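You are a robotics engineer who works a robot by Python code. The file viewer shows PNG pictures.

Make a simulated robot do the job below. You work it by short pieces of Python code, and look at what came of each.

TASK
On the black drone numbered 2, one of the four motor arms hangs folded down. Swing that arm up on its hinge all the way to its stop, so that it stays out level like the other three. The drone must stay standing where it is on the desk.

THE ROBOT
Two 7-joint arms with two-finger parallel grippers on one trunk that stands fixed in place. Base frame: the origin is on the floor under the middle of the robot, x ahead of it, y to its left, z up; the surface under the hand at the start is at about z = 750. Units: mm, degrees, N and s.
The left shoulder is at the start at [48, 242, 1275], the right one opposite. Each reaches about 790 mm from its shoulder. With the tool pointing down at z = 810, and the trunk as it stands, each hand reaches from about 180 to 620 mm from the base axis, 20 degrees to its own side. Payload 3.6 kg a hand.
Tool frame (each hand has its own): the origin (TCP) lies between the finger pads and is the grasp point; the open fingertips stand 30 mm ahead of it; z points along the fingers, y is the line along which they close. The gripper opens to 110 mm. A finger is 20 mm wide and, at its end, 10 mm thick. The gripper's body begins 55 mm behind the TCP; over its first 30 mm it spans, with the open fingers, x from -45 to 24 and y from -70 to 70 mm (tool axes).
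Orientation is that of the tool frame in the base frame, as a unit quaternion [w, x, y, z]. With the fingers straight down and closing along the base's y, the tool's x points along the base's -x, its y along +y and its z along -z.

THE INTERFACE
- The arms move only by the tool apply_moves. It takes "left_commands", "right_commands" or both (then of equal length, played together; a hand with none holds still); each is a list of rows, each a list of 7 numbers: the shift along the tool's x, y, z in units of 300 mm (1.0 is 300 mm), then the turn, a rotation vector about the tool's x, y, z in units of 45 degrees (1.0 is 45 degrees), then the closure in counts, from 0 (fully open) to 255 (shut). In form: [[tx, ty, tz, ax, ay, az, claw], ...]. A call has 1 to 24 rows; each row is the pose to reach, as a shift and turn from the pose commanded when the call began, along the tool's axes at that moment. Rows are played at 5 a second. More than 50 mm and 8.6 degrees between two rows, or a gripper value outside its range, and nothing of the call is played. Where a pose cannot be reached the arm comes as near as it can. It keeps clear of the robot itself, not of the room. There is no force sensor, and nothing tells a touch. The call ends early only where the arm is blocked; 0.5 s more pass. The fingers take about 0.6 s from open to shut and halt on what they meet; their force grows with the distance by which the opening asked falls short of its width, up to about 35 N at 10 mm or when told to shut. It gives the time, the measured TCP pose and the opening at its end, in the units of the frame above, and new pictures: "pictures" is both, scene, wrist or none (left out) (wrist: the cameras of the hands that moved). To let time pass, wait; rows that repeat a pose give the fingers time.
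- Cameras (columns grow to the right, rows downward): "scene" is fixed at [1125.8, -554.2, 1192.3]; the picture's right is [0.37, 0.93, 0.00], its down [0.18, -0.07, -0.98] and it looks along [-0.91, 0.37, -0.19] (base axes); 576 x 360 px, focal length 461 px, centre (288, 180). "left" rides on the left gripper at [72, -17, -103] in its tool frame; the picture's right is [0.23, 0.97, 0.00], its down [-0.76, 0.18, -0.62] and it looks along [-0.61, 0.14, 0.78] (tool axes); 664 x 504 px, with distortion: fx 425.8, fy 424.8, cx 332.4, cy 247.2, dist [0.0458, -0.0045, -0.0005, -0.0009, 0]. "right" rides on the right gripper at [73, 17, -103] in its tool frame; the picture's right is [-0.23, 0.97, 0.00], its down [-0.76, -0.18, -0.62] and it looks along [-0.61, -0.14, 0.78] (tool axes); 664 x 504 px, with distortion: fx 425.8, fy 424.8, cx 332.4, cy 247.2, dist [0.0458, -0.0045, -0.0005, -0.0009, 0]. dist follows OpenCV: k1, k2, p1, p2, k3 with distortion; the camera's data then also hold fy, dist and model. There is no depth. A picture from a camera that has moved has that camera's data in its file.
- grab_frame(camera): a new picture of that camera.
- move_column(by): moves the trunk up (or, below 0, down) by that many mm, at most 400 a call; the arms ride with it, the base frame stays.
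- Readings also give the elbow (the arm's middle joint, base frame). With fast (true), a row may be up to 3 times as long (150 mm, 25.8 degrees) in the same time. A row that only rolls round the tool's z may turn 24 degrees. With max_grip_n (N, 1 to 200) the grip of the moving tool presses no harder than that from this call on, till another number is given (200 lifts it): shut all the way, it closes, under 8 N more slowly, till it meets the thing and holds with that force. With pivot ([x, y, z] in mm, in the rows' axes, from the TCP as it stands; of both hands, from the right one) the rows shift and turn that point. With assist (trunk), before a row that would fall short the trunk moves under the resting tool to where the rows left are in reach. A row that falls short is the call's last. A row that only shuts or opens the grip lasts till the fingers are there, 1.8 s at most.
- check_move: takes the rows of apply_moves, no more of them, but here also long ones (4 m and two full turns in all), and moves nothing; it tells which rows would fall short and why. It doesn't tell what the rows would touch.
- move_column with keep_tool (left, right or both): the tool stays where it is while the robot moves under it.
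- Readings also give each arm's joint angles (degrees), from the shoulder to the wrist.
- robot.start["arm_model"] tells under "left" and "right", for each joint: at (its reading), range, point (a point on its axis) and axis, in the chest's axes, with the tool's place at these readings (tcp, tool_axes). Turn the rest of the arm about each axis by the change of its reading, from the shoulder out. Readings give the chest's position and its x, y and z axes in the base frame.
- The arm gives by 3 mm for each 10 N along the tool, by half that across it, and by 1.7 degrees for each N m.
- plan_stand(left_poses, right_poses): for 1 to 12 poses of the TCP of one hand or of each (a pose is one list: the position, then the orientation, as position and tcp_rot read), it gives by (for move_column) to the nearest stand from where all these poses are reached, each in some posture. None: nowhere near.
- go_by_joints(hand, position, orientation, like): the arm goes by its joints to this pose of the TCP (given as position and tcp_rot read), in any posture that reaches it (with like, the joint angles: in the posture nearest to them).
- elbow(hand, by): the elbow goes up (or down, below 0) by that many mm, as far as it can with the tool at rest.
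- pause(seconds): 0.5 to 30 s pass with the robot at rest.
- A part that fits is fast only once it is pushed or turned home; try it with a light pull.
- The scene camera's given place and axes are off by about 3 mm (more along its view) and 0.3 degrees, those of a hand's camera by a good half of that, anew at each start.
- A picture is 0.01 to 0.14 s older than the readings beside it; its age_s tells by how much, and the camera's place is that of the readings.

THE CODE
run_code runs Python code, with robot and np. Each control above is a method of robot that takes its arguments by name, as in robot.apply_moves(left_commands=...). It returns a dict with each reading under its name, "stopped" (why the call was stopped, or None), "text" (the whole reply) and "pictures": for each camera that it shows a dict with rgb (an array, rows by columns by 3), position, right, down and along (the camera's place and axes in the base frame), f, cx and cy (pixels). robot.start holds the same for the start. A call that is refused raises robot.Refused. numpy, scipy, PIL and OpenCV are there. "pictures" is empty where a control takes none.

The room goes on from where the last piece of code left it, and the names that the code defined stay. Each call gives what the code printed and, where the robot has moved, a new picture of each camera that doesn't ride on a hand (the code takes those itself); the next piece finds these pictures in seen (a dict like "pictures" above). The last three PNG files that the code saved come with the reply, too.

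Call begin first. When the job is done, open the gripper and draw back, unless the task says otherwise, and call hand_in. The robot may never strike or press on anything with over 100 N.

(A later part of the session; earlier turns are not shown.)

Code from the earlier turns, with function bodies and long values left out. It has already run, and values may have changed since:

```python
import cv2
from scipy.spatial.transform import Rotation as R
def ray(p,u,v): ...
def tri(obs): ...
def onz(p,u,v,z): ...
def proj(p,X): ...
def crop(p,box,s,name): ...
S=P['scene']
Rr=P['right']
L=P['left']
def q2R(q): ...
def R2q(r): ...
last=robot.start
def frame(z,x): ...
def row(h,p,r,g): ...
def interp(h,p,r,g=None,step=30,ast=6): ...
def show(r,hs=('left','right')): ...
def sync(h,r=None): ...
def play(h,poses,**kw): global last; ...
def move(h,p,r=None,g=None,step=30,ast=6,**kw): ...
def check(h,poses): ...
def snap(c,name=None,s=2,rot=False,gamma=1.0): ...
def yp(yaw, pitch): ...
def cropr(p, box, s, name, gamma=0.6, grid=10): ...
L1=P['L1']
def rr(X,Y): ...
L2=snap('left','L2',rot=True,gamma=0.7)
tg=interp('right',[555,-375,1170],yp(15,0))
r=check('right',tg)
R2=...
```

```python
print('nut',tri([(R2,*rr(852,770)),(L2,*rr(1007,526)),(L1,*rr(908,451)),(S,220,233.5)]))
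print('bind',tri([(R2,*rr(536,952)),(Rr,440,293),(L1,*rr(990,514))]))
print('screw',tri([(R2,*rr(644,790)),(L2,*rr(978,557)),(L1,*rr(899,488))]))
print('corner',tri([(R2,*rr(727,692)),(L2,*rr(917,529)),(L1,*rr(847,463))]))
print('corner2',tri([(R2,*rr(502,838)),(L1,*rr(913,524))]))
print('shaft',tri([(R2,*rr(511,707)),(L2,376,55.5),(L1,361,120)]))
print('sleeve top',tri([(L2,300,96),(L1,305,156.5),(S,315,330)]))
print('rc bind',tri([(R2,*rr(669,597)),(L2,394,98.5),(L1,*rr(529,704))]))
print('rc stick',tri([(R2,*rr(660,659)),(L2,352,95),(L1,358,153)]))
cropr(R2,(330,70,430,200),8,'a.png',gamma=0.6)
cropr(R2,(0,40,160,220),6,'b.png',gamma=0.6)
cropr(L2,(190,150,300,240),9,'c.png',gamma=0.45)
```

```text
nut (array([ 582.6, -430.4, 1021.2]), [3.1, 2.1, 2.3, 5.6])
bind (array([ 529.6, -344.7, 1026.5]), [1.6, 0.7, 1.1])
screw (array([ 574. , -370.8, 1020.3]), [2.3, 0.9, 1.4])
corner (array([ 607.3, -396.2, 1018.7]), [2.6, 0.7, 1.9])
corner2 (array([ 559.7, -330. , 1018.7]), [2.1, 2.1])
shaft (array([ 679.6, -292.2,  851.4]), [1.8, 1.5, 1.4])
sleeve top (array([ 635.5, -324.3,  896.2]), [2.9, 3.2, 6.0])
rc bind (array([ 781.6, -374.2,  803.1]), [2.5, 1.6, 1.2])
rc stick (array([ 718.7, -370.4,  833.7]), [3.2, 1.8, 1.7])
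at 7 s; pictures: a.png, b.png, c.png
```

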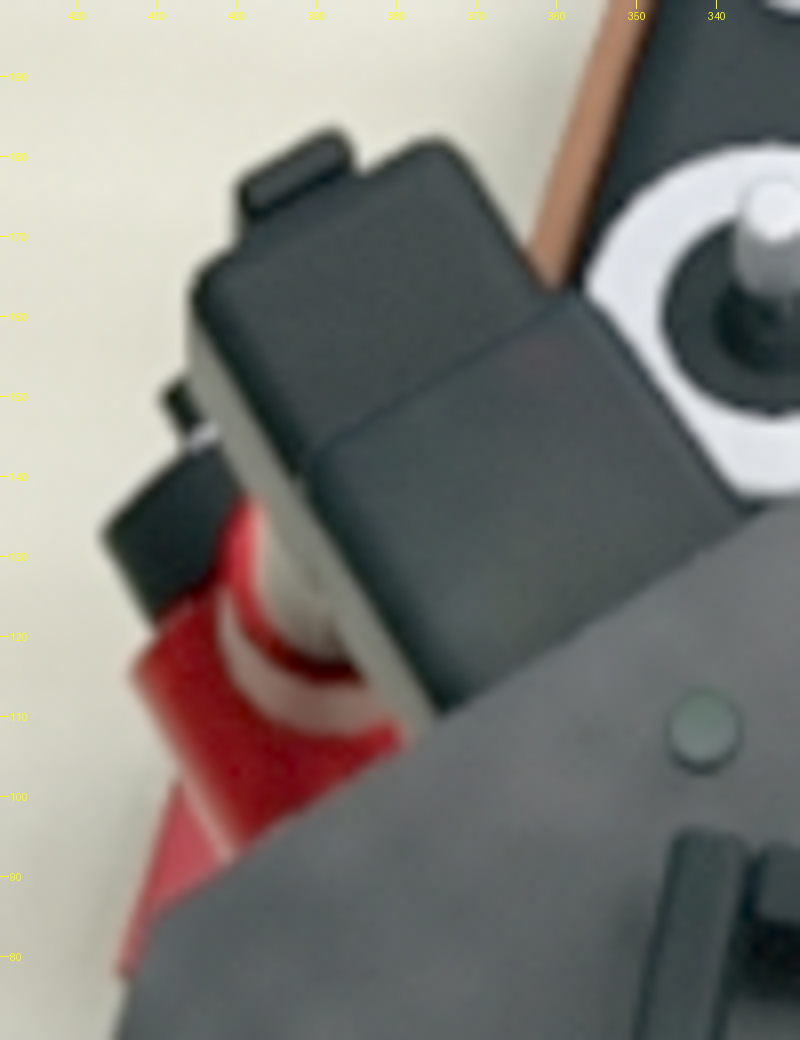

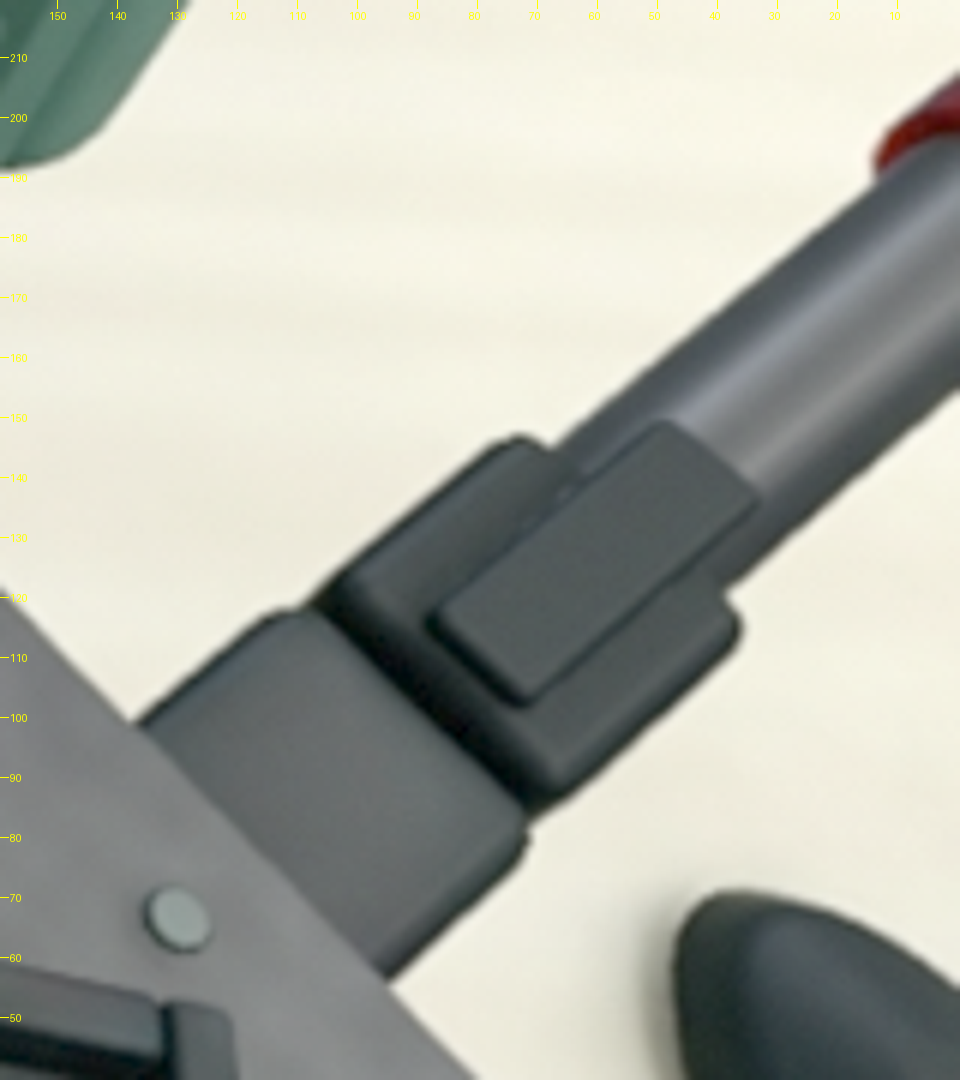

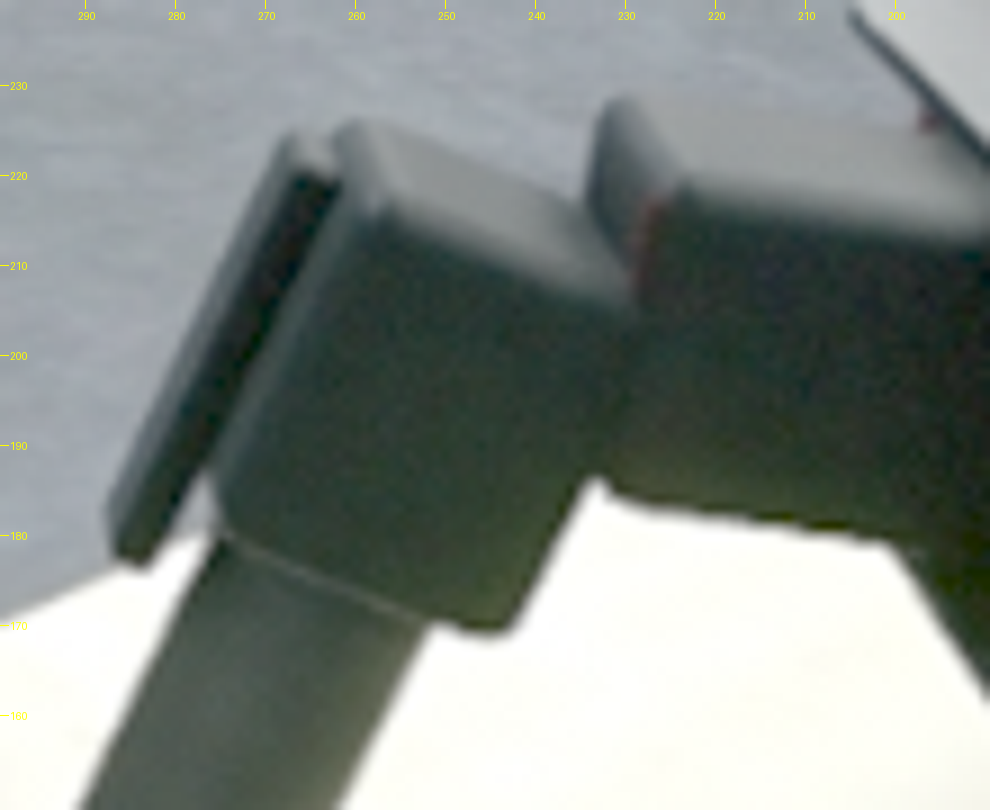

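```python
zp=1019
cs=[onz(R2,*rr(*x),zp) for x in [(502,838),(727,692),(983,738),(1224,988)]]+[onz(Rr,x/2-.25,y/2-.25,zp) for x,y in [(470,511),(584,383),(803,374),(932,484)]]
print(np.array(cs))
def onplane(p,u,v,X0,nn):
    o,d=ray(p,u,v);return o+d*((X0-o)@nn)/(d@nn)
C=np.array([503.6,-420.5,0]);hd=np.radians(35.7)
e=np.array([np.cos(hd),np.sin(hd),0]);n=np.array([-e[1],e[0],0]);up=np.array([0,0,1.])
def loc(X,e=e):
    n=np.array([-e[1],e[0],0]);return np.array([(X-C)@e,(X-C)@n,X[2]]).round(1)
def W(s,t,z): return C+s*e+t*n+z*up
print('R2 fixed block top corners',[loc(onz(R2,u,v,1014)) for u,v in [(392,142),(357,164),(375,110),(335,137)]])
print('R2 moving block top corners',[loc(onz(R2,u,v,1009)) for u,v in [(406,165),(374,183),(400,177),(387,184)]])
e2=np.array([e[1],-e[0],0])
print('R2 level arm',[loc(onz(R2,u,v,1014),e2) for u,v in [(110,119),(71,81),(103,123),(66,86),(73,148),(35,115)]])
for nm,p,pts in [('L2',L2,[(227,219),(232,183.5),(200,179),(258,217),(230,205),(243,168),(275,181)]),('L1',L1,[(249,250),(251,225),(261,213),(286,220),(275,250)])]:
    print(nm,[loc(onplane(p,u,v,W(0,17,0),n)) for u,v in pts])
for nm,p,pts in [('L2',L2,[(275,180),(252,170),(311,107),(288,94),(315,108),(287,89),(334,68),(306,52)]),('L1',L1,[(287,218),(269,214),(313,161),(297,154),(317,164),(294,152),(329,135),(307,126),(341,96),(312,88)]),('S',S,[(295,270),(309,269),(307,328),(321,325)])]:
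    print(nm,[loc(onplane(p,u,v,W(0,0,0),n)) for u,v in pts])
print(loc(np.array([679.6,-292.2,851.4])),loc(np.array([635.5,-324.3,896.2])))
print(loc(np.array([368.1,-220.5,998]),n),loc(np.array([312.3,-560.3,998.4]),-e))
```

```text
[[ 561.8 -330.  1019. ]
 [ 610.  -396.  1019. ]
 [ 597.2 -475.3 1019. ]
 [ 531.8 -522.2 1019. ]
 [ 452.7 -509.2 1019. ]
 [ 403.3 -444.7 1019. ]
 [ 417.8 -364.  1019. ]
 [ 481.5 -319.1 1019. ]]
R2 fixed block top corners [array([ 126.9,   12. , 1014. ]), array([ 127.6,  -15.1, 1014. ]), array([ 102.6,   13.4, 1014. ]), array([ 103.5,  -16.7, 1014. ])]
R2 moving block top corners [array([ 149.4,   11.1, 1009. ]), array([ 149.2,  -14.1, 1009. ]), array([ 155.2,    3.3, 1009. ]), array([ 155. ,   -6.9, 1009. ])]
R2 level arm [array([ 126.,   17., 1014.]), array([ 125.6,   -9.7, 1014. ]), array([ 131.7,   16.3, 1014. ]), array([ 130.5,   -9.6, 1014. ]), array([ 161.5,   16.7, 1014. ]), array([ 161.4,   -9. , 1014. ])]
L2 [array([ 126.8,   17. , 1014.4]), array([125.1,  17. , 987.2]), array([101.9,  17. , 987.5]), array([ 148.2,   17. , 1009.6]), array([ 126.8,   17. , 1003.7]), array([130.7,  17. , 973.9]), array([155.5,  17. , 980.3])]
L1 [array([ 126.8,   17. , 1014.5]), array([123.6,  17. , 988.4]), array([131.3,  17. , 975.1]), array([157.7,  17. , 981.8]), array([ 152.1,   17. , 1013.3])]
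L2 [array([152.7,  -0. , 972.7]), array([133.8,  -0. , 967.3]), array([170.9,   0. , 905.2]), array([150.6,   0. , 896.7]), array([174.2,  -0. , 905.6]), array([149.1,  -0. , 892.3]), array([184.5,  -0. , 866.2]), array([159.2,  -0. , 855.2])]
L1 [array([152.4,   0. , 971.2]), array([132.7,  -0. , 967.4]), array([170. ,  -0. , 903.2]), array([151.2,  -0. , 894.5]), array([174.9,  -0. , 906.9]), array([147.5,  -0. , 892. ]), array([183.3,  -0. , 870. ]), array([157.1,  -0. , 857.8]), array([190.6,  -0. , 817.3]), array([155.5,  -0. , 804.7])]
S [array([139.6,  -0. , 968.4]), array([160. ,  -0. , 974.2]), array([157.8,   0. , 893.8]), array([178. ,  -0. , 903.8])]
[217.8   1.5 851.4] [163.3   1.2 896.2]
[241.5  -6.7 998. ] [236.9   1.9 998.4]
at 7 s; pictures: none, as the robot has not moved
```

```python
C=np.array([504.3,-420.5,0])
H=W(135,0,1001);print(H)
def ud(th):
    t=np.radians(th);return np.cos(t)*e-np.sin(t)*up, np.sin(t)*e+np.cos(t)*up   # along arm, swing-up direction
def gp(th,r,a,b=0,sg=1,back=0):
    u,w=ud(th);a_=np.radians(a);b_=np.radians(b)
    m=-n*np.cos(b_)+w*np.sin(b_)
    z=m*np.cos(a_)+u*np.sin(a_)
    Rm=frame(z,sg*u)
    return H+r*u-back*z,Rm
def pl(p,r): return [float(x) for x in p]+R2q(r)
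for hand in ['left','right']:
  for a in [0,20,35,50]:
    for sg in [1,-1]:
        ps=[pl(*gp(th,120,a,0,sg,8)) for th in [75,50,25,0]]
        try:
            r=robot.plan_stand(**{hand+'_poses':ps}); print(hand,a,sg,r['text'])
        except robot.Refused as ex: print(hand,a,sg,'ref',ex)
```

```text
[ 613.93127613 -341.72193647 1001.        ]
left 0 1 by: None
left 0 -1 by: None
left 20 1 by: None
left 20 -1 by: None
left 35 1 by: None
left 35 -1 by: None
left 50 1 by: None
left 50 -1 by: None
right 0 1 by: -300.0
right 0 -1 by: -300.0
right 20 1 by: -200.0
right 20 -1 by: -200.0
right 35 1 by: -100.0
right 35 -1 by: -100.0
right 50 1 by: -100.0
right 50 -1 by: -100.0
at 7 s; pictures: scene
```

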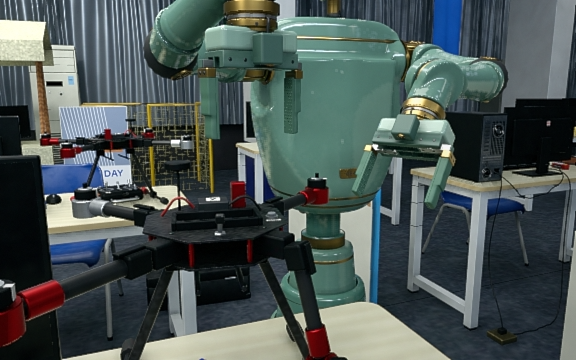

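```python
AM=robot.start['arm_model']
def fk(h,q,cp=None,ca=None):
    m=AM[h]; cp=np.array(last['chest position'] if cp is None else cp,float); ca=np.array(last['chest axes'] if ca is None else ca,float).T
    Rm=np.eye(3);t=np.zeros(3);pts=[];axs=[]
    for i in range(7):
        p=np.array(m['point'][i]);a=np.array(m['axis'][i]);a=a/np.linalg.norm(a)
        pts.append(Rm@p+t);axs.append(Rm@a)
        Ri=cv2.Rodrigues(a*np.radians(q[i]-m['at'][i]))[0]
        t=t+Rm@(p-Ri@p);Rm=Rm@Ri
    tcp=Rm@np.array(m['tcp'])+t; T=Rm@np.array(m['tool_axes']).T
    return ca@tcp+cp, ca@T, np.array(pts)@ca.T+cp, np.array(axs)@ca.T
for h in ['left','right']:
    p,T,pts,ax=fk(h,last[h+'_joint angles']);print(p.round(1),last[h+'_position'],pts.round(0),last[h+'_elbow'])
for r_ in [60,85]:
  for a in [0,20,35]:
    for b in [0,25]:
        ps=[pl(*gp(th,r_,a,b,1,12)) for th in [75,0]]
        print(r_,a,b,robot.plan_stand(left_poses=ps)['text'],[robot.plan_stand(left_poses=[x])['text'] for x in ps])
```

```text
[ 555.4 -150.5 1061.4] [556.2, -150.6, 1061.3] [[  48.  174. 1274.]
 [  48.  242. 1274.]
 [ 141.  239. 1258.]
 [ 355.  203. 1221.]
 [ 419.  131. 1214.]
 [ 500.  -47. 1211.]
 [ 516.  -77. 1168.]] [354.7, 204.8, 1221.8]
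[ 555.8 -375.9 1170.5] [555.9, -376.7, 1170.5] [[  48. -174. 1274.]
 [  48. -242. 1274.]
 [ 115. -307. 1268.]
 [ 291. -440. 1265.]
 [ 384. -437. 1291.]
 [ 556. -376. 1361.]
 [ 556. -376. 1306.]] [290.3, -440.4, 1267.0]
60 0 0 by: None ['by: None', 'by: -300.0']
60 0 25 by: None ['by: None', 'by: -300.0']
60 20 0 by: None ['by: None', 'by: None']
60 20 25 by: None ['by: None', 'by: None']
60 35 0 by: None ['by: None', 'by: None']
60 35 25 by: None ['by: None', 'by: None']
85 0 0 by: None ['by: None', 'by: -300.0']
85 0 25 by: None ['by: None', 'by: -300.0']
85 20 0 by: None ['by: None', 'by: -300.0']
85 20 25 by: None ['by: None', 'by: None']
85 35 0 by: None ['by: None', 'by: None']
85 35 25 by: None ['by: None', 'by: None']
at 7 s; pictures: scene
```

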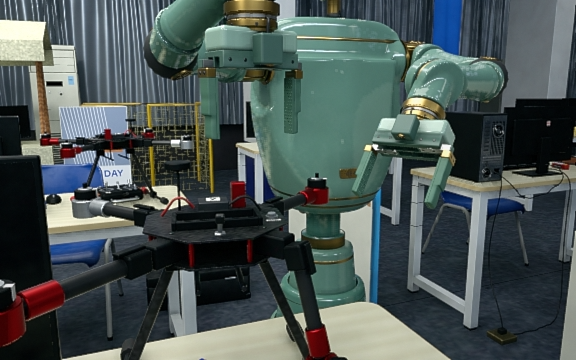

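```python
S2=robot.grab_frame(camera='scene')['pictures']['scene']
cropr(S2,(130,0,340,150),5,'a.png',gamma=0.8)
cropr(S2,(340,30,530,220),5,'b.png',gamma=0.8)
# legs
print('left leg top',tri([(L2,*rr(1092,800)),(L1,*rr(977,657))]), )
print('left skid red cap',tri([(L1,*rr(650,917)),(R2,411,88)]), onz(L1,*rr(650,917),762))
print('right skid red cap',tri([(L1,*rr(856,698)),(L2,*rr(962,872))]))
print('right skid black cap',tri([(L1,*rr(1180,846)),(Rr,218,71)]))
print('left T',tri([(Rr,453,143),(L,101,118)]))
print('motor NL',tri([(S,316.5,176),(L,66,-8)]))
for p,u,v in [(L1,*rr(977,657)),(L1,*rr(866,1000)),(L2,*rr(1092,800)),(L2,*rr(1012,1000)),(S,264,264),(S,305,355)]:
    fw=np.array([np.cos(hd-np.pi/4),np.sin(hd-np.pi/4),0])
    X=onplane(p,u,v,C,fw);print(X.round(1),loc(X,fw))
```

```text
left leg top (array([ 516.5, -364.9,  948. ]), [1.5, 1.5])
left skid red cap (array([ 639. , -284.4,  777.7]), [1.6, 1.6]) [ 642.4 -297.7  762. ]
right skid red cap (array([ 596.8, -585.5,  762.6]), [1.2, 1.2])
right skid black cap (array([ 366.3, -543.4,  767.3]), [1.2, 1.2])
left T (array([ 518.7, -278.5,  775.1]), [1.0, 1.0])
motor NL (array([ 331.4, -173.9, 1029.1]), [0.3, 0.3])
[ 517.  -343.2  957.5] [  0.   78.3 957.5]
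[ 522.8 -307.5  767.9] [ -0.  114.5 767.9]
[ 515.  -354.9  954.3] [ -0.   66.5 954.3]
[ 519.1 -330.   887.3] [  0.   91.7 887.3]
[ 516.5 -346.1  941.1] [ -0.   75.3 941.1]
[ 526.7 -283.4  785. ] [ -0.  138.9 785. ]
at 7 s; pictures: a.png, b.png
```

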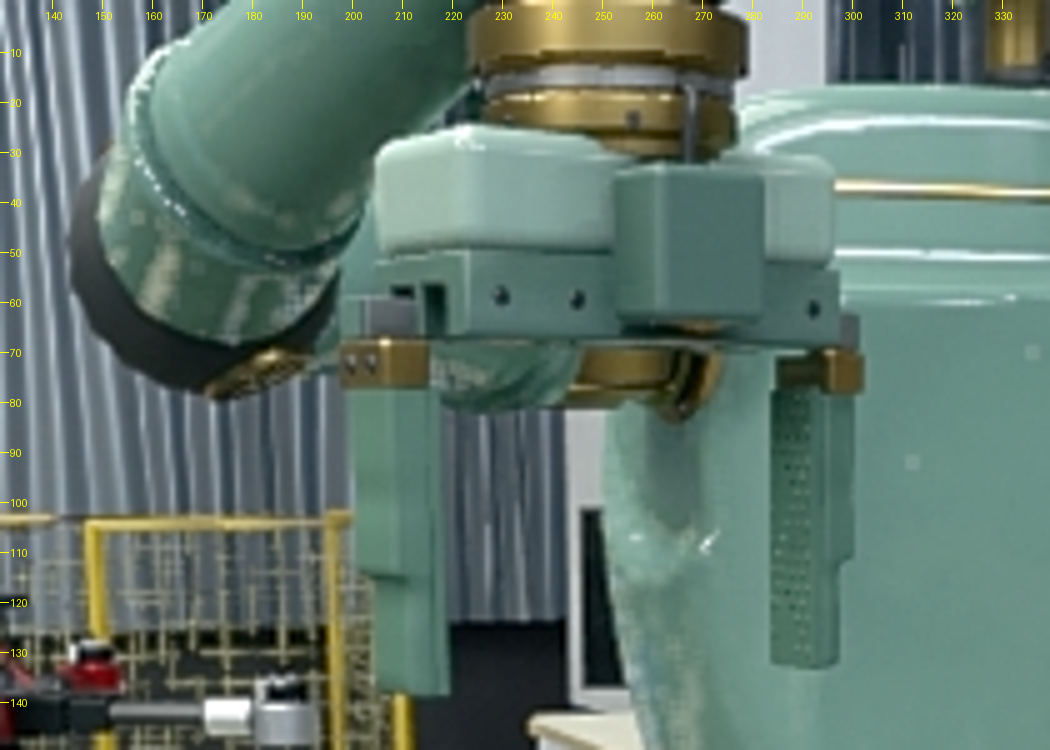

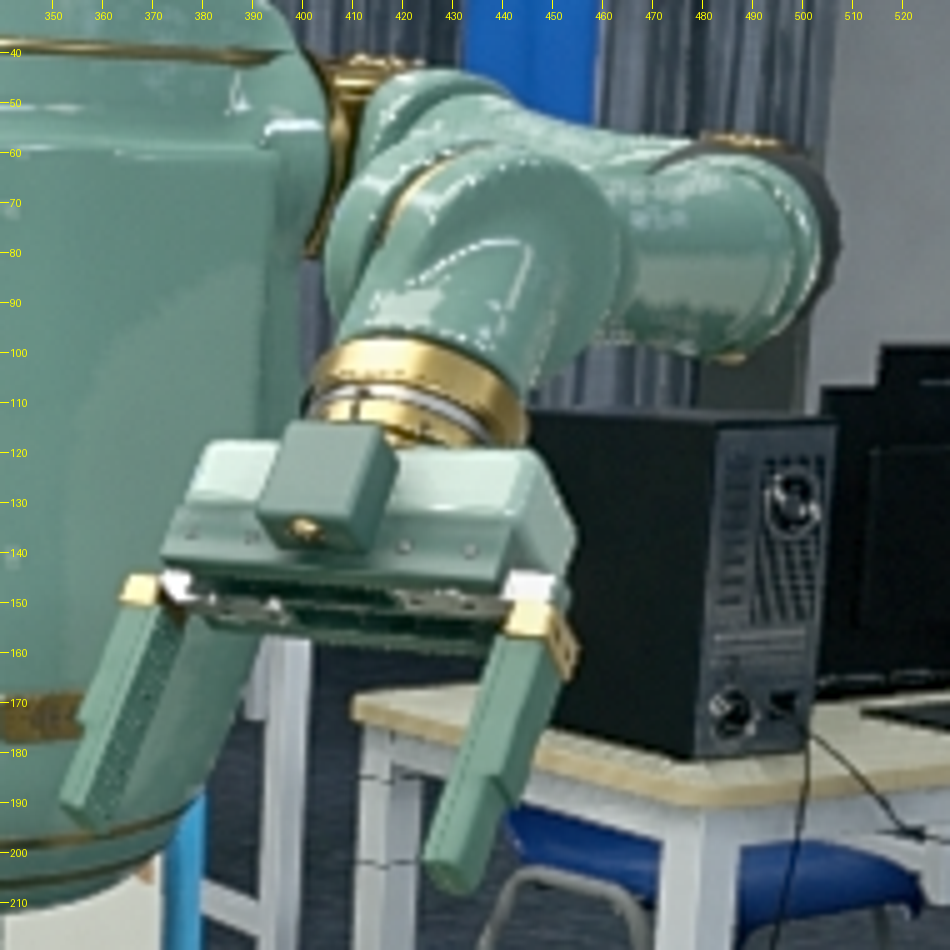

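```python
from scipy.optimize import least_squares
def segd(X,a,b):
    a=np.array(a,float);b=np.array(b,float);d=b-a;t=np.clip((X-a)@d/(d@d),0,1);return np.linalg.norm(X-a-t[:,None]*d,axis=1)
def drone_sdf(X,th=None):
    X=np.atleast_2d(X);D=X-C;out={}
    oc=np.max([D@np.array([np.cos(hd+k*np.pi/4),np.sin(hd+k*np.pi/4),0]) for k in range(8)],0)-101
    dz=np.maximum(X[:,2]-1022,981-X[:,2])
    out['body']=np.hypot(np.maximum(oc,0),np.maximum(dz,0))+np.minimum(np.maximum(oc,dz),0)
    out['top']=np.min([segd(X,[442,-457,1020],[442,-457,1085])-25,segd(X,[456,-369,1020],[456,-369,1050])-15,segd(X,[583,-430,1020],[585,-430,1050])-8,segd(X,[510,-380,1025],[500,-460,1025])-30,segd(X,[530,-345,1020],[530,-345,1022])-10],0)
    ar=[]
    for d in [n,-e,-n]:
        ar+= [segd(X,C+d*100+up*1001,C+d*165+up*1001)-22,segd(X,C+d*100+up*1001,C+d*300+up*1001)-14,segd(X,C+d*300+up*1000,C+d*300+up*1025)-25]
    out['arms']=np.min(ar,0)
    out['block']=segd(X,W(100,0,1001),W(125,0,1001))-20
    out['leg']=np.min([segd(X,[514,-360,975],[527,-280,770])-10,segd(X,[410,-258,762],[642,-297,762])-14],0)
    out['desk']=X[:,2]-750
    out['rc']=segd(X,[735,-390,780],[725,-470,780])-75
    if th is not None:
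        u,w=ud(th)
        out['arm']=np.min([segd(X,H+u*5+w*2,H+u*25+w*2)-21,segd(X,H,H+u*104)-10,segd(X,H+u*112,H+u*150)-14,segd(X,H+u*166,H+u*166+w*25)-24],0)
    return out
def box(x,y,z,s=8):
    g=[np.linspace(a,b,max(2,int((b-a)/s)+1)) for a,b in (x,y,z)]
    return np.array(np.meshgrid(*g)).reshape(3,-1).T
def hand_pts(op):
    f=np.vstack([box((-10,10),(op/2,op/2+12),(-50,30),5),box((-10,10),(-op/2-12,-op/2),(-50,30),5),box((-14,14),(op/2,op/2+16),(-65,-45),5),box((-14,14),(-op/2-16,-op/2),(-65,-45),5)])
    b=np.vstack([box((-26,26),(-64,64),(-115,-55)),box((-47,-24),(-20,20),(-105,-60)),box((24,95),(-10,45),(-135,-88))])
    return f,b
def clear(p,Rm,op,th,q=None,h='right',cp=None):
    f,b=hand_pts(op);res={}
    for nm,X in (('f',f),('b',b)):
        for k,v in drone_sdf(Rm.apply(X)+p,th).items(): res[nm+'-'+k]=v.min()
    Z=Rm.apply([0,0,1]);X=p-np.outer(np.linspace(125,190,6),Z)
    for k,v in drone_sdf(X,th).items(): res['w-'+k]=v.min()-48
    if q is not None:
        _,_,pts,_=fk(h,q,cp)
        X=np.vstack([np.linspace(pts[1],pts[3],12),np.linspace(pts[3],pts[5],12)])
        for k,v in drone_sdf(X,th).items(): res['a-'+k]=v.min()-58
    return res
def worst(res,k=4,skip=()): return [(a,int(b)) for a,b in sorted(res.items(),key=lambda x:x[1]) if a not in skip][:k]
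def ik(h,p,Rm,q0,cp=None,wz=0.0,wq=0.02):
    lo,hi=np.array(AM[h]['range']).T
    def f(q):
        t,T,pts,_=fk(h,q,cp)
        return np.r_[t-p,200*R.from_matrix(T@Rm.as_matrix().T).as_rotvec(),wq*(q-q0),wz*(pts[3][2]-1500)]
    s=least_squares(f,np.clip(q0,lo+2,hi-2),bounds=(lo+1,hi-1));return s.x,np.linalg.norm(s.fun[:6])
for r_ in [85,122]:
  for a in [10,20,30]:
    for b in [0,-15]:
        tot={}
        for th in [75,60,45,30,15,0]:
            for k,v in clear(*gp(th,r_,a,b,1,0),22,th).items(): tot[k]=min(tot.get(k,1e9),v)
        ps=[pl(*gp(th,r_,a,b,1,0)) for th in [75,40,0]]
        print(r_,a,b,worst(tot,4,('f-arm',)),robot.plan_stand(right_poses=ps)['text'])
```

```text
85 10 0 [('b-leg', 20), ('b-body', 25), ('b-arm', 30), ('b-block', 39)] by: -200.0
85 10 -15 [('b-arm', 29), ('b-body', 36), ('b-leg', 36), ('b-block', 41)] by: -200.0
85 20 0 [('b-body', 19), ('b-arm', 19), ('b-leg', 20), ('b-block', 26)] by: -200.0
85 20 -15 [('b-arm', 18), ('b-block', 28), ('b-body', 30), ('b-leg', 34)] by: -200.0
85 30 0 [('b-arm', 7), ('b-body', 10), ('b-block', 13), ('b-leg', 20)] by: -100.0
85 30 -15 [('b-arm', 7), ('b-block', 15), ('b-body', 21), ('b-leg', 32)] by: -200.0
122 10 0 [('b-leg', 20), ('b-arm', 39), ('w-leg', 49), ('f-rc', 49)] by: -200.0
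122 10 -15 [('b-arm', 35), ('b-leg', 35), ('f-rc', 47), ('w-arm', 61)] by: -300.0
122 20 0 [('b-leg', 20), ('b-arm', 30), ('b-body', 46), ('f-rc', 48)] by: -200.0
122 20 -15 [('b-arm', 30), ('b-leg', 34), ('f-rc', 45), ('b-body', 53)] by: -200.0
122 30 0 [('b-arm', 17), ('b-leg', 20), ('b-body', 32), ('b-block', 40)] by: -200.0
122 30 -15 [('b-arm', 17), ('b-leg', 33), ('b-body', 42), ('b-block', 42)] by: -200.0
at 7 s; pictures: scene
```

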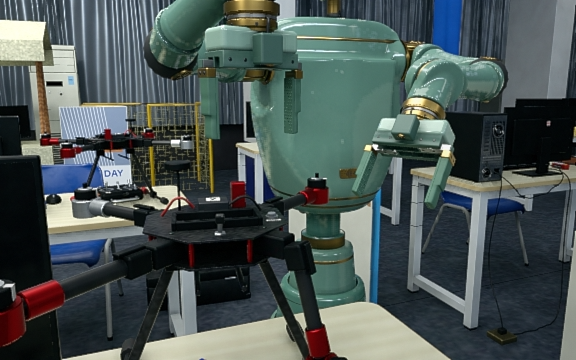

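```python
np.set_printoptions(suppress=True,linewidth=170)
cp0=np.array(last['chest position'])
for r_,a,b in [(85,22,0),(122,30,0),(122,35,0)]:
  for dz in [0,-100,-160]:
    cp=cp0+[0,0,dz];q=np.array(last['right_joint angles']);print('---',r_,a,b,dz)
    for th,bk in [(75,70),(75,0),(40,0),(0,0),(0,70)]:
        p,Rm=gp(th,r_,a,b,1,bk)
        for _ in range(3): q,er=ik('right',p,Rm,q,cp,wz=0.003)
        res=clear(p,Rm,22,th,q,cp=cp)
        print(th,bk,q.round(0),round(er,1),fk('right',q,cp)[2][3].round(0),worst({k:v for k,v in res.items() if k[0] in 'aw'},2))
```

```text
--- 85 22 0 0
75 70 [  65.   26.  -94.   77.   41. -117.  171.] 0.0 [ 303. -353. 1130.] [('a-arms', -5), ('a-body', 58)]
75 0 [  76.   21. -118.   60.   47.  -93.  171.] 0.0 [ 329. -329. 1167.] [('a-arms', -3), ('a-body', 21)]
40 0 [ 49.  19. -57.  59. -11. -79. 171.] 0.0 [ 271. -320. 1068.] [('a-arms', -39), ('a-body', 28)]
0 0 [ 36. -16.  17.  66. -90. -27. 171.] 14.4 [ 229. -166. 1029.] [('a-arms', -79), ('w-arm', 47)]
0 70 [ 24. -21.  11.  80. -90. -30. 171.] 6.8 [ 172. -136. 1006.] [('a-arms', -53), ('w-arms', 60)]
--- 85 22 0 -100
75 70 [  74.   32.  -90.   91.   55. -131.  171.] 0.0 [ 311. -381. 1074.] [('a-arms', -30), ('a-body', 20)]
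75 0 [  90.   28. -120.   78.   58. -103.  171.] 0.0 [ 334. -366. 1138.] [('a-arms', -18), ('a-body', 8)]
40 0 [ 60.  29. -67.  76.  12. -95. 171.] 0.0 [ 291. -368. 1021.] [('a-arms', -65), ('a-body', 10)]
0 0 [ 39.   5. -16.  77. -44. -59. 171.] 0.0 [ 249. -259.  934.] [('a-arms', -35), ('a-body', 45)]
0 70 [ 31.   5. -22.  92. -40. -71. 171.] 0.0 [ 211. -260.  907.] [('a-arms', -30), ('w-arms', 60)]
--- 85 22 0 -160
75 70 [  79.   34.  -87.   96.   63. -138.  171.] 0.0 [ 315. -390. 1042.] [('a-arms', -45), ('a-body', 6)]
75 0 [ 102.   29. -126.   84.   66. -104.  171.] 0.0 [ 333. -371. 1132.] [('a-arms', -21), ('a-body', 6)]
40 0 [  68.   32.  -71.   83.   23. -102.  171.] 0.0 [ 302. -384.  998.] [('a-arms', -67), ('a-body', -3)]
0 0 [ 46.  12. -26.  82. -26. -72. 171.] 0.0 [ 272. -296.  901.] [('a-arms', -18), ('a-body', 33)]
0 70 [ 39.  12. -29.  98. -24. -84. 171.] 0.0 [ 243. -291.  874.] [('a-arms', -17), ('w-arms', 60)]
--- 122 30 0 0
75 70 [  73.   25. -108.   74.   49. -102.  171.] 0.0 [ 320. -348. 1159.] [('a-arms', 5), ('a-body', 52)]
75 0 [  78.   16. -129.   53.   53.  -77.  167.] 0.0 [ 336. -308. 1170.] [('a-arms', -2), ('a-body', 18)]
40 0 [ 54.  17. -66.  50.  -6. -67. 171.] 0.0 [ 289. -310. 1085.] [('a-arms', -32), ('a-body', 24)]
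0 0 [ 39. -13.  15.  59. -90. -20. 171.] 14.2 [ 246. -179. 1039.] [('a-arms', -71), ('w-arm', 44)]
0 70 [ 26. -18.  10.  75. -90. -23. 171.] 2.1 [ 186. -151. 1008.] [('a-arms', -60), ('w-arms', 65)]
--- 122 30 0 -100
75 70 [  84.   31. -106.   89.   61. -114.  171.] 0.0 [ 324. -379. 1116.] [('a-arms', -17), ('a-body', 30)]
75 0 [  96.   22. -135.   73.   64.  -85.  170.] 0.0 [ 346. -339. 1159.] [('a-arms', -9), ('a-body', 6)]
40 0 [ 66.  28. -77.  70.  17. -83. 171.] 0.0 [ 305. -363. 1041.] [('a-arms', -66), ('a-body', 4)]
0 0 [ 44.   7. -21.  71. -41. -52. 171.] 0.0 [ 266. -270.  950.] [('a-arms', -40), ('a-body', 38)]
0 70 [ 35.  10. -27.  89. -34. -65. 171.] 0.0 [ 226. -284.  919.] [('a-arms', -34), ('w-arms', 65)]
--- 122 30 0 -160
75 70 [  93.   33. -107.   94.   70. -118.  171.] 0.0 [ 325. -388. 1097.] [('a-arms', -26), ('a-body', 17)]
75 0 [ 106.   23. -138.   80.   71.  -86.  168.] 0.0 [ 342. -345. 1151.] [('a-arms', -14), ('a-body', 4)]
40 0 [ 74.  31. -81.  77.  28. -89. 171.] 0.0 [ 314. -379. 1020.] [('a-arms', -77), ('a-body', -8)]
0 0 [ 51.  14. -31.  77. -23. -64. 171.] 0.0 [ 286. -305.  920.] [('a-arms', -25), ('a-body', 26)]
0 70 [ 42.  16. -33.  95. -19. -77. 171.] 0.0 [ 254. -312.  889.] [('a-arms', -21), ('w-arms', 65)]
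--- 122 35 0 0
75 70 [  76.   28. -108.   77.   52.  -98.  167.] 0.0 [ 319. -362. 1172.] [('a-arms', 12), ('a-body', 48)]
75 0 [  80.   18. -129.   56.   55.  -72.  164.] 0.0 [ 337. -319. 1181.] [('a-arms', 3), ('a-body', 14)]
40 0 [ 57.  22. -73.  55.   2. -64. 171.] 0.0 [ 291. -332. 1098.] [('a-arms', -32), ('a-body', 9)]
0 0 [ 38. -11.  14.  59. -90. -15. 171.] 8.4 [ 243. -189. 1034.] [('a-arms', -62), ('w-arm', 36)]
0 70 [ 26. -22.  19.  78. -91.  -8. 158.] 0.0 [ 183. -134. 1013.] [('a-arms', -65), ('w-arms', 45)]
--- 122 35 0 -100
75 70 [  89.   33. -109.   90.   65. -107.  168.] 0.0 [ 323. -387. 1136.] [('a-arms', -3), ('a-top', 32)]
75 0 [  98.   23. -136.   75.   66.  -78.  166.] 0.0 [ 345. -344. 1172.] [('a-arms', -1), ('a-body', 5)]
40 0 [ 70.  31. -83.  73.  22. -78. 171.] 0.0 [ 306. -378. 1060.] [('a-arms', -52), ('a-body', -6)]
0 0 [ 44.  13. -26.  73. -34. -50. 171.] 0.0 [ 263. -298.  953.] [('a-arms', -45), ('a-body', 19)]
0 70 [ 34.  16. -29.  93. -28. -62. 171.] 0.0 [ 222. -316.  924.] [('a-arms', -43), ('w-arms', 45)]
--- 122 35 0 -160
75 70 [  97.   34. -109.   95.   73. -111.  167.] 0.0 [ 322. -395. 1116.] [('a-arms', -12), ('a-top', 26)]
75 0 [ 108.   24. -139.   81.   73.  -79.  164.] 0.0 [ 339. -350. 1161.] [('a-arms', -6), ('a-body', 3)]
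40 0 [ 79.  34. -88.  79.  32. -83. 171.] 0.0 [ 313. -393. 1042.] [('a-arms', -59), ('a-body', -17)]
0 0 [ 51.  19. -35.  79. -18. -61. 171.] 0.0 [ 282. -330.  925.] [('a-arms', -36), ('a-body', 11)]
0 70 [ 42.  22. -35.  98. -14. -74. 171.] 0.0 [ 249. -342.  895.] [('a-arms', -32), ('w-arms', 45)]
at 7 s; pictures: none, as the robot has not moved
```

```python
def iksw(h,p,Rm,sw,q0,cp,free7=True):
    lo,hi=np.array(AM[h]['range'],float).T.copy()
    if free7: lo[6]=-720;hi[6]=720;lo[4]=-720;hi[4]=720
    def f(q):
        t,T,pts,_=fk(h,q,cp)
        d=pts[5]-pts[1];d/=np.linalg.norm(d);a=up-d*(d@up);a/=np.linalg.norm(a);b=np.cross(d,a)
        v=pts[3]-pts[1]
        ang=np.degrees(np.arctan2(v@b,v@a))
        return np.r_[t-p,200*R.from_matrix(T@Rm.as_matrix().T).as_rotvec(),0.3*(ang-sw)]
    s=least_squares(f,np.clip(q0,lo+2,hi-2),bounds=(lo+1,hi-1),max_nfev=60);return s.x,np.linalg.norm(s.fun[:6]),s.fun[6]/0.3+sw
import time
t0=time.time()
for r_,a,b,sg in [(122,30,0,1)]:
  for dz in [0,-100]:
   for sw in [20,45]:
    for q in [np.array([90,20,-130,60,70,-80,160.]),np.array([90,20,-130,60,-90,80,-20.])]:
      cp=cp0+[0,0,dz];print('---',r_,a,b,dz,sw)
      for th,bk in [(75,70),(75,0),(40,0),(0,0),(0,70)]:
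        p,Rm=gp(th,r_,a,b,sg,bk)
        q,er,sa=iksw('right',p,Rm,sw,q,cp)
        res=clear(p,Rm,22,th,q,cp=cp)
        print(th,bk,q.round(0),round(er,1),round(sa),fk('right',q,cp)[2][3].round(0),worst({k:v for k,v in res.items() if k[0] in 'aw'},2))
print(time.time()-t0)
```

```text
--- 122 30 0 0 20
75 70 [  92.   11. -146.   74.   69.  -86.  185.] 0.1 40 [ 356. -287. 1237.] [('a-arms', 38), ('a-body', 67)]
75 0 [  83.   11. -146.   53.   63.  -71.  172.] 0.1 38 [ 347. -284. 1190.] [('a-arms', 10), ('a-body', 25)]
40 0 [  83.    9. -146.   50.   44.  -66.  209.] 0.1 38 [ 349. -275. 1191.] [('a-arms', 23), ('a-body', 35)]
0 0 [  86.    9. -146.   52.   31.  -80.  257.] 0.1 38 [ 352. -276. 1205.] [('a-arms', 36), ('w-arm', 44)]
0 70 [  91.   12. -146.   74.   40. -101.  267.] 0.1 40 [ 355. -289. 1232.] [('a-arms', 30), ('a-body', 64)]
--- 122 30 0 0 20
75 70 [  92.   11. -146.   74. -161.   86.  -45.] 0.1 40 [ 356. -287. 1237.] [('a-arms', 38), ('a-body', 67)]
75 0 [  83.   11. -146.   53. -156.   71.  -47.] 0.1 38 [ 347. -284. 1190.] [('a-arms', 10), ('a-body', 25)]
40 0 [  83.    9. -146.   50. -172.   66.   -7.] 0.1 38 [ 349. -275. 1191.] [('a-arms', 23), ('a-body', 35)]
0 0 [  86.    9. -146.   52. -194.   80.   31.] 0.1 38 [ 352. -276. 1205.] [('a-arms', 36), ('w-arm', 44)]
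0 70 [  91.   12. -146.   74. -203.  101.   24.] 0.1 40 [ 355. -289. 1232.] [('a-arms', 30), ('a-body', 64)]
--- 122 30 0 0 45
75 70 [  90.   14. -142.   74.   67.  -89.  184.] 0.0 45 [ 354. -297. 1229.] [('a-arms', 35), ('a-body', 65)]
75 0 [  81.   13. -139.   53.   59.  -74.  170.] 0.0 45 [ 343. -295. 1182.] [('a-arms', 5), ('a-body', 22)]
40 0 [  82.   11. -139.   50.   40.  -68.  206.] 0.0 45 [ 345. -285. 1183.] [('a-arms', 17), ('a-body', 31)]
0 0 [  84.   12. -139.   52.   26.  -80.  253.] 0.0 45 [ 349. -287. 1197.] [('a-arms', 31), ('a-body', 40)]
0 70 [  90.   14. -142.   74.   37. -102.  264.] 0.0 45 [ 352. -299. 1225.] [('a-arms', 26), ('a-body', 62)]
--- 122 30 0 0 45
75 70 [  90.   14. -142.   74. -165.   89.  -48.] 0.0 45 [ 354. -297. 1229.] [('a-arms', 35), ('a-body', 65)]
75 0 [  81.   13. -139.   53. -162.   74.  -51.] 0.0 45 [ 343. -295. 1182.] [('a-arms', 5), ('a-body', 22)]
40 0 [  82.   11. -139.   50. -177.   68.  -11.] 0.0 45 [ 345. -285. 1183.] [('a-arms', 17), ('a-body', 31)]
0 0 [  84.   12. -139.   52. -199.   80.   27.] 0.0 45 [ 349. -287. 1197.] [('a-arms', 31), ('a-body', 40)]
0 70 [  90.   14. -142.   74. -206.  102.   21.] 0.0 45 [ 352. -299. 1225.] [('a-arms', 26), ('a-body', 62)]
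--- 122 30 0 -100 20
75 70 [ 108.   15. -146.   89.   77.  -90.  183.] 0.1 39 [ 351. -306. 1222.] [('a-arms', 32), ('a-body', 63)]
75 0 [ 100.   17. -146.   73.   69.  -78.  173.] 0.1 39 [ 353. -315. 1180.] [('a-arms', 3), ('a-body', 14)]
40 0 [ 101.   15. -146.   70.   51.  -73.  208.] 0.1 38 [ 355. -305. 1182.] [('a-arms', 14), ('a-body', 24)]
0 0 [ 103.   14. -146.   71.   37.  -84.  253.] 0.1 38 [ 355. -304. 1194.] [('a-arms', 28), ('a-body', 35)]
0 70 [ 107.   16. -146.   89.   46. -102.  263.] 0.1 40 [ 351. -310. 1217.] [('a-arms', 24), ('a-body', 60)]
--- 122 30 0 -100 20
75 70 [ 108.   15. -146.   89. -156.   90.  -50.] 0.1 39 [ 351. -306. 1222.] [('a-arms', 32), ('a-body', 63)]
75 0 [ 100.   17. -146.   73. -155.   78.  -51.] 0.1 39 [ 353. -315. 1180.] [('a-arms', 3), ('a-body', 14)]
40 0 [ 101.   15. -146.   70. -170.   73.  -13.] 0.1 38 [ 355. -305. 1182.] [('a-arms', 14), ('a-body', 24)]
0 0 [ 103.   14. -146.   71. -191.   84.   25.] 0.1 38 [ 355. -304. 1194.] [('a-arms', 28), ('a-body', 35)]
0 70 [ 107.   16. -146.   89. -198.  102.   19.] 0.1 40 [ 351. -310. 1217.] [('a-arms', 24), ('a-body', 60)]
--- 122 30 0 -100 45
75 70 [ 106.   18. -141.   89.   75.  -94.  182.] 0.0 45 [ 350. -320. 1211.] [('a-arms', 28), ('a-body', 59)]
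75 0 [  98.   19. -140.   73.   67.  -82.  171.] 0.0 45 [ 350. -328. 1170.] [('a-arms', -2), ('a-body', 10)]
40 0 [  98.   18. -140.   70.   48.  -75.  205.] 0.0 45 [ 352. -319. 1172.] [('a-arms', 8), ('a-body', 18)]
0 0 [ 100.   17. -140.   71.   34.  -85.  249.] 0.0 45 [ 352. -317. 1183.] [('a-arms', 21), ('a-body', 28)]
0 70 [ 105.   18. -142.   89.   43. -104.  260.] 0.0 45 [ 349. -323. 1206.] [('a-arms', 20), ('a-body', 56)]
--- 122 30 0 -100 45
75 70 [ 106.   18. -141.   89. -161.   94.  -54.] 0.0 45 [ 350. -320. 1211.] [('a-arms', 28), ('a-body', 59)]
75 0 [  98.   19. -140.   73. -160.   82.  -55.] 0.0 45 [ 350. -328. 1170.] [('a-arms', -2), ('a-body', 10)]
40 0 [  98.   18. -140.   70. -174.   75.  -17.] 0.0 45 [ 352. -319. 1172.] [('a-arms', 8), ('a-body', 18)]
0 0 [ 100.   17. -140.   71. -195.   85.   20.] 0.0 45 [ 352. -317. 1183.] [('a-arms', 21), ('a-body', 28)]
0 70 [ 105.   18. -142.   89. -202.  104.   15.] 0.0 45 [ 349. -323. 1206.] [('a-arms', 20), ('a-body', 56)]
4.1285529136657715
at 7 s; pictures: none, as the robot has not moved
```

```python
t0=time.time();out=[]
def wrap(x): return (x+180)%360-180
for r_,a,b in [(122,20,0),(122,20,-12),(122,30,0),(122,30,-12),(122,30,-22),(122,38,-12),(122,38,-22),(85,15,-10),(85,25,-10),(85,25,-22)]:
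  for dz in [0,-70]:
      cp=cp0+[0,0,dz];q=np.array([90,20,-130,60,70,-80,180.]);qs=[];tot={1:{},-1:{}};ers=[]
      for th,bk in [(75,60),(75,0),(40,0),(0,0),(0,60)]:
        p,Rm=gp(th,r_,a,b,1,bk)
        q,er,sa=iksw('right',p,Rm,45,q,cp);qs.append(q);ers.append(er)
        for sg in (1,-1):
          if bk==0:
            for k,v in clear(*gp(th,r_,a,b,sg,bk),24,th,q,cp=cp).items(): tot[sg][k]=min(tot[sg].get(k,1e9),v)
      qs=np.array(qs)
      print(r_,a,b,dz,'err',round(max(ers),1),'q4min',round(qs[:,3].min()),'q7',qs[:,6].round(0),'+',worst(tot[1],3,('f-arm',)),'-',worst({k:v for k,v in tot[-1].items() if k[0]=='b'},2))
print(time.time()-t0)
```

```text
122 20 0 0 err 0.0 q4min 35 q7 [188. 175. 205. 249. 261.] + [('a-arms', -1), ('b-leg', 20), ('b-arm', 30)] - [('b-body', 0), ('b-leg', 20)]
122 20 0 -70 err 0.0 q4min 57 q7 [189. 179. 208. 249. 260.] + [('a-arms', -9), ('b-leg', 20), ('a-body', 22)] - [('b-body', 0), ('b-leg', 20)]
122 20 -12 0 err 0.0 q4min 20 q7 [181. 163. 196. 246. 258.] + [('a-arms', -2), ('b-arm', 30), ('b-leg', 31)] - [('b-body', 13), ('b-arm', 28)]
122 20 -12 -70 err 0.0 q4min 51 q7 [185. 175. 202. 245. 255.] + [('a-arms', 9), ('b-arm', 30), ('b-leg', 31)] - [('b-body', 13), ('b-arm', 28)]
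122 30 0 0 err 0.0 q4min 50 q7 [182. 170. 206. 253. 262.] + [('a-arms', 5), ('b-arm', 17), ('b-leg', 20)] - [('b-body', -11), ('b-block', 8)]
122 30 0 -70 err 0.0 q4min 66 q7 [182. 172. 206. 251. 260.] + [('a-arms', 0), ('a-body', 12), ('b-arm', 17)] - [('b-body', -11), ('b-block', 8)]
122 30 -12 0 err 0.0 q4min 40 q7 [178. 165. 200. 251. 261.] + [('b-arm', 17), ('a-arms', 25), ('b-leg', 31)] - [('b-body', -3), ('b-arm', 8)]
122 30 -12 -70 err 0.0 q4min 58 q7 [179. 170. 201. 248. 257.] + [('b-arm', 17), ('a-arms', 19), ('a-body', 28)] - [('b-body', -3), ('b-arm', 8)]
122 30 -22 0 err 1.5 q4min 11 q7 [172. 150. 192. 248. 258.] + [('a-arms', 8), ('b-arm', 17), ('b-leg', 38)] - [('b-body', 3), ('b-arm', 8)]
122 30 -22 -70 err 0.0 q4min 46 q7 [176. 167. 194. 244. 253.] + [('b-arm', 17), ('a-arms', 28), ('b-leg', 38)] - [('b-body', 3), ('b-arm', 8)]
122 38 -12 0 err 0.0 q4min 47 q7 [173. 161. 200. 255. 262.] + [('b-arm', 8), ('b-leg', 31), ('w-arm', 31)] - [('b-block', -8), ('b-body', -8)]
122 38 -12 -70 err 0.0 q4min 62 q7 [173. 164. 198. 251. 258.] + [('b-arm', 8), ('a-arms', 26), ('a-body', 26)] - [('b-block', -8), ('b-body', -8)]
122 38 -22 0 err 0.0 q4min 32 q7 [169. 155. 193. 254. 261.] + [('b-arm', 8), ('w-arm', 30), ('b-block', 33)] - [('b-block', -8), ('b-arm', -5)]
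122 38 -22 -70 err 0.0 q4min 52 q7 [171. 162. 193. 249. 256.] + [('b-arm', 8), ('w-arm', 30), ('b-block', 33)] - [('b-block', -8), ('b-arm', -5)]
85 15 -10 0 err 0.0 q4min 42 q7 [189. 177. 208. 253. 264.] + [('b-arm', 24), ('a-arms', 26), ('b-body', 29)] - [('b-body', 10), ('b-top', 26)]
85 15 -10 -70 err 0.0 q4min 60 q7 [191. 181. 210. 251. 261.] + [('a-arms', 18), ('b-arm', 24), ('b-body', 29)] - [('b-body', 10), ('b-top', 26)]
85 25 -10 0 err 0.0 q4min 53 q7 [185. 174. 209. 256. 266.] + [('b-arm', 13), ('b-block', 21), ('b-body', 24)] - [('b-body', -10), ('b-top', 14)]
85 25 -10 -70 err 0.0 q4min 67 q7 [185. 176. 207. 253. 262.] + [('b-arm', 13), ('b-block', 21), ('b-body', 24)] - [('b-body', -10), ('b-top', 14)]
85 25 -22 0 err 0.0 q4min 36 q7 [179. 167. 201. 251. 261.] + [('b-arm', 12), ('b-block', 22), ('b-body', 31)] - [('b-body', -4), ('b-top', 14)]
85 25 -22 -70 err 0.0 q4min 54 q7 [181. 173. 201. 247. 256.] + [('b-arm', 12), ('b-block', 22), ('b-body', 31)] - [('b-body', -4), ('b-top', 14)]
12.343059539794922
at 7 s; pictures: none, as the robot has not moved
```

```python
t0=time.time()
for r_,a,b,sg in [(70,0,-8,1),(70,8,-8,1),(70,8,0,1),(85,0,-12,1),(85,8,-8,1),(122,12,-18,-1),(122,20,-18,-1),(122,20,-25,-1),(90,8,-15,-1),(90,0,-15,-1)]:
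  for dz in [-60,-130]:
      cp=cp0+[0,0,dz];q=np.array([90,20,-130,60,70,-80,180. if sg>0 else 0]);qs=[];tot={};ers=[]
      for th,bk in [(75,50),(75,0),(40,0),(0,0),(0,50)]:
        p,Rm=gp(th,r_,a,b,sg,bk)
        q,er,sa=iksw('right',p,Rm,42,q,cp);qs.append(q);ers.append(er)
        if bk==0:
            for k,v in clear(p,Rm,24,th,q,cp=cp).items(): tot[k]=min(tot.get(k,1e9),v)
      qs=np.array(qs)
      print(r_,a,b,sg,dz,'err',round(max(ers),1),'q4min',round(qs[:,3].min()),'q7',qs[:,6].round(0),worst(tot,4,('f-arm',)))
print(time.time()-t0)
```

```text
70 0 -8 1 -60 err 0.0 q4min 47 q7 [198. 189. 214. 252. 261.] [('a-arms', 6), ('b-leg', 28), ('b-body', 35), ('b-arm', 36)]
70 0 -8 1 -130 err 0.0 q4min 60 q7 [200. 191. 215. 250. 258.] [('a-arms', -2), ('b-leg', 28), ('a-body', 32), ('b-body', 35)]
70 8 -8 1 -60 err 0.0 q4min 59 q7 [195. 186. 215. 254. 264.] [('a-arms', 17), ('b-body', 27), ('b-leg', 29), ('b-arm', 30)]
70 8 -8 1 -130 err 0.0 q4min 70 q7 [195. 187. 214. 251. 260.] [('a-arms', 8), ('b-body', 27), ('b-leg', 29), ('b-arm', 30)]
70 8 0 1 -60 err 0.0 q4min 62 q7 [199. 189. 219. 258. 268.] [('a-arms', 2), ('b-leg', 20), ('b-body', 20), ('a-body', 30)]
70 8 0 1 -130 err 0.0 q4min 73 q7 [198. 188. 218. 256. 265.] [('a-arms', -6), ('b-leg', 20), ('b-body', 20), ('a-body', 24)]
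85 0 -12 1 -60 err 0.0 q4min 34 q7 [191. 183. 206. 246. 255.] [('a-arms', -2), ('b-leg', 33), ('b-arm', 40), ('b-body', 45)]
85 0 -12 1 -130 err 0.0 q4min 51 q7 [197. 188. 210. 244. 252.] [('a-arms', -3), ('b-leg', 33), ('a-body', 39), ('b-arm', 40)]
85 8 -8 1 -60 err 0.0 q4min 53 q7 [194. 185. 212. 251. 260.] [('a-arms', 11), ('b-leg', 28), ('b-arm', 31), ('b-body', 32)]
85 8 -8 1 -130 err 0.0 q4min 64 q7 [195. 186. 212. 248. 257.] [('a-arms', 1), ('b-leg', 28), ('a-body', 30), ('b-arm', 31)]
122 12 -18 -1 -60 err 0.0 q4min 21 q7 [ -1. -13.  13.  59.  68.] [('a-arms', -20), ('b-arm', 35), ('b-body', 35), ('b-leg', 38)]
122 12 -18 -1 -130 err 0.0 q4min 47 q7 [ 5. -2. 18. 56. 64.] [('a-arms', -2), ('b-arm', 35), ('b-body', 35), ('b-leg', 38)]
122 20 -18 -1 -60 err 0.0 q4min 39 q7 [-0. -9. 18. 63. 72.] [('a-arms', 17), ('b-body', 19), ('b-arm', 28), ('b-block', 31)]
122 20 -18 -1 -130 err 0.0 q4min 55 q7 [ 2. -5. 18. 59. 67.] [('a-arms', 9), ('b-body', 19), ('b-arm', 28), ('b-block', 31)]
122 20 -25 -1 -60 err 0.0 q4min 16 q7 [ -7. -21.  11.  59.  67.] [('a-arms', -14), ('b-body', 27), ('b-arm', 28), ('b-block', 31)]
122 20 -25 -1 -130 err 0.0 q4min 45 q7 [-2. -8. 13. 54. 61.] [('a-arms', 13), ('b-body', 27), ('b-arm', 28), ('b-block', 31)]
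90 8 -15 -1 -60 err 0.0 q4min 42 q7 [ 8. -0. 26. 66. 75.] [('a-arms', 14), ('b-body', 32), ('b-leg', 36), ('b-arm', 38)]
90 8 -15 -1 -130 err 0.0 q4min 58 q7 [11.  4. 27. 63. 71.] [('a-arms', 7), ('b-body', 32), ('b-leg', 36), ('b-arm', 38)]
90 0 -15 -1 -60 err 0.0 q4min 25 q7 [ 6. -3. 20. 62. 71.] [('a-arms', -16), ('b-leg', 36), ('b-arm', 37), ('b-body', 47)]
90 0 -15 -1 -130 err 0.0 q4min 46 q7 [14.  6. 26. 60. 68.] [('a-arms', -6), ('b-leg', 36), ('b-arm', 37), ('a-body', 43)]
9.29515814781189
at 7 s; pictures: none, as the robot has not moved
```

```python
for r_,a,b,sg in [(82,14,-16,-1),(82,12,-20,-1),(82,16,-22,-1)]:
  for dz in [-20,-50]:
      cp=cp0+[0,0,dz];q=np.array([90,20,-130,60,70,-80,0.]);qs=[];tot={};ers=[]
      for th,bk in [(75,50),(75,0),(40,0),(0,0),(0,50)]:
        p,Rm=gp(th,r_,a,b,sg,bk)
        q,er,sa=iksw('right',p,Rm,42,q,cp);qs.append(q);ers.append(er)
        for k,v in clear(p,Rm,24 if bk==0 else 60,th,q,cp=cp).items(): tot[k]=min(tot.get(k,1e9),v)
      qs=np.array(qs)
      print(r_,a,b,sg,dz,'err',round(max(ers),1),'q4min',round(qs[:,3].min()),qs[0].round(0),worst(tot,5,('f-arm',)))
tg=interp('left',[580,40,1070],yp(-85,35))
r=check('left',tg)
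if 'every row' in r['text']:
    play('left',tg)
    last=robot.move_column(by=150);print(last['text']);sync('left');sync('right')
```

```text
82 14 -16 -1 -20 err 0.0 q4min 40 [  86.    2. -143.   50.   90. -106.    5.] [('b-body', 13), ('b-arm', 29), ('b-top', 30), ('a-arms', 34), ('b-leg', 37)]
82 14 -16 -1 -50 err 0.0 q4min 49 [  91.    4. -142.   57.   92. -109.    7.] [('b-body', 13), ('b-arm', 29), ('b-top', 30), ('a-arms', 31), ('b-leg', 37)]
82 12 -20 -1 -20 err 0.0 q4min 26 [  82.   -2. -143.   39.   93. -107.    1.] [('b-body', 17), ('a-arms', 18), ('b-arm', 30), ('b-top', 33), ('b-leg', 42)]
82 12 -20 -1 -50 err 0.0 q4min 40 [  88.    1. -142.   48.   96. -111.    4.] [('b-body', 17), ('b-arm', 30), ('a-arms', 31), ('b-top', 33), ('b-leg', 42)]
82 16 -22 -1 -20 err 0.0 q4min 30 [  85.   -0. -142.   42.   96. -105.   -0.] [('b-body', 8), ('b-arm', 27), ('b-top', 27), ('a-arms', 34), ('b-block', 38)]
82 16 -22 -1 -50 err 0.0 q4min 41 [  90.    2. -142.   49.   98. -108.    2.] [('b-body', 8), ('b-arm', 27), ('b-top', 27), ('b-block', 38), ('a-arms', 40)]
every row is in reach
t 8.8 stopped None chest [29.6, -0.5, 1276.0]
  left [582.3, 38.2, 1071.8] err [ 2.3 -1.8  1.8] rot err [-0.2 -0.2 -0.1] open 110.0 q [81.2, 20.9, -75.0, 66.8, 121.6, -80.7, -22.3] elbow [344.4, 328.3, 1213.8]
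t: 11.2
left_position: [583.0, 39.9, 1217.4]
left_tcp_rot: [0.222, 0.645, 0.703, -0.202]
left_opening: 110.0
left_joint angles: [71.0, 13.2, -56.6, 56.8, 112.5, -93.9, -22.5]
left_elbow: [324.6, 289.8, 1331.8]
right_position: [556.2, -373.9, 1319.1]
right_tcp_rot: [-0.002, -0.131, 0.991, 0.0]
right_opening: 109.9
right_joint angles: [94.1, 41.5, -77.2, 58.5, 131.8, -130.9, 49.2]
right_elbow: [280.4, -428.0, 1445.8]
trunk travel left (down, up): [-540.0, 223.0]
chest position: [8.2, 0.1, 1424.2]
chest axes: [[0.9998, 0.0, -0.0184], [0.0, 1.0, 0.0001], [0.0184, -0.0001, 0.9998]]
at 11 s; pictures: scene
```

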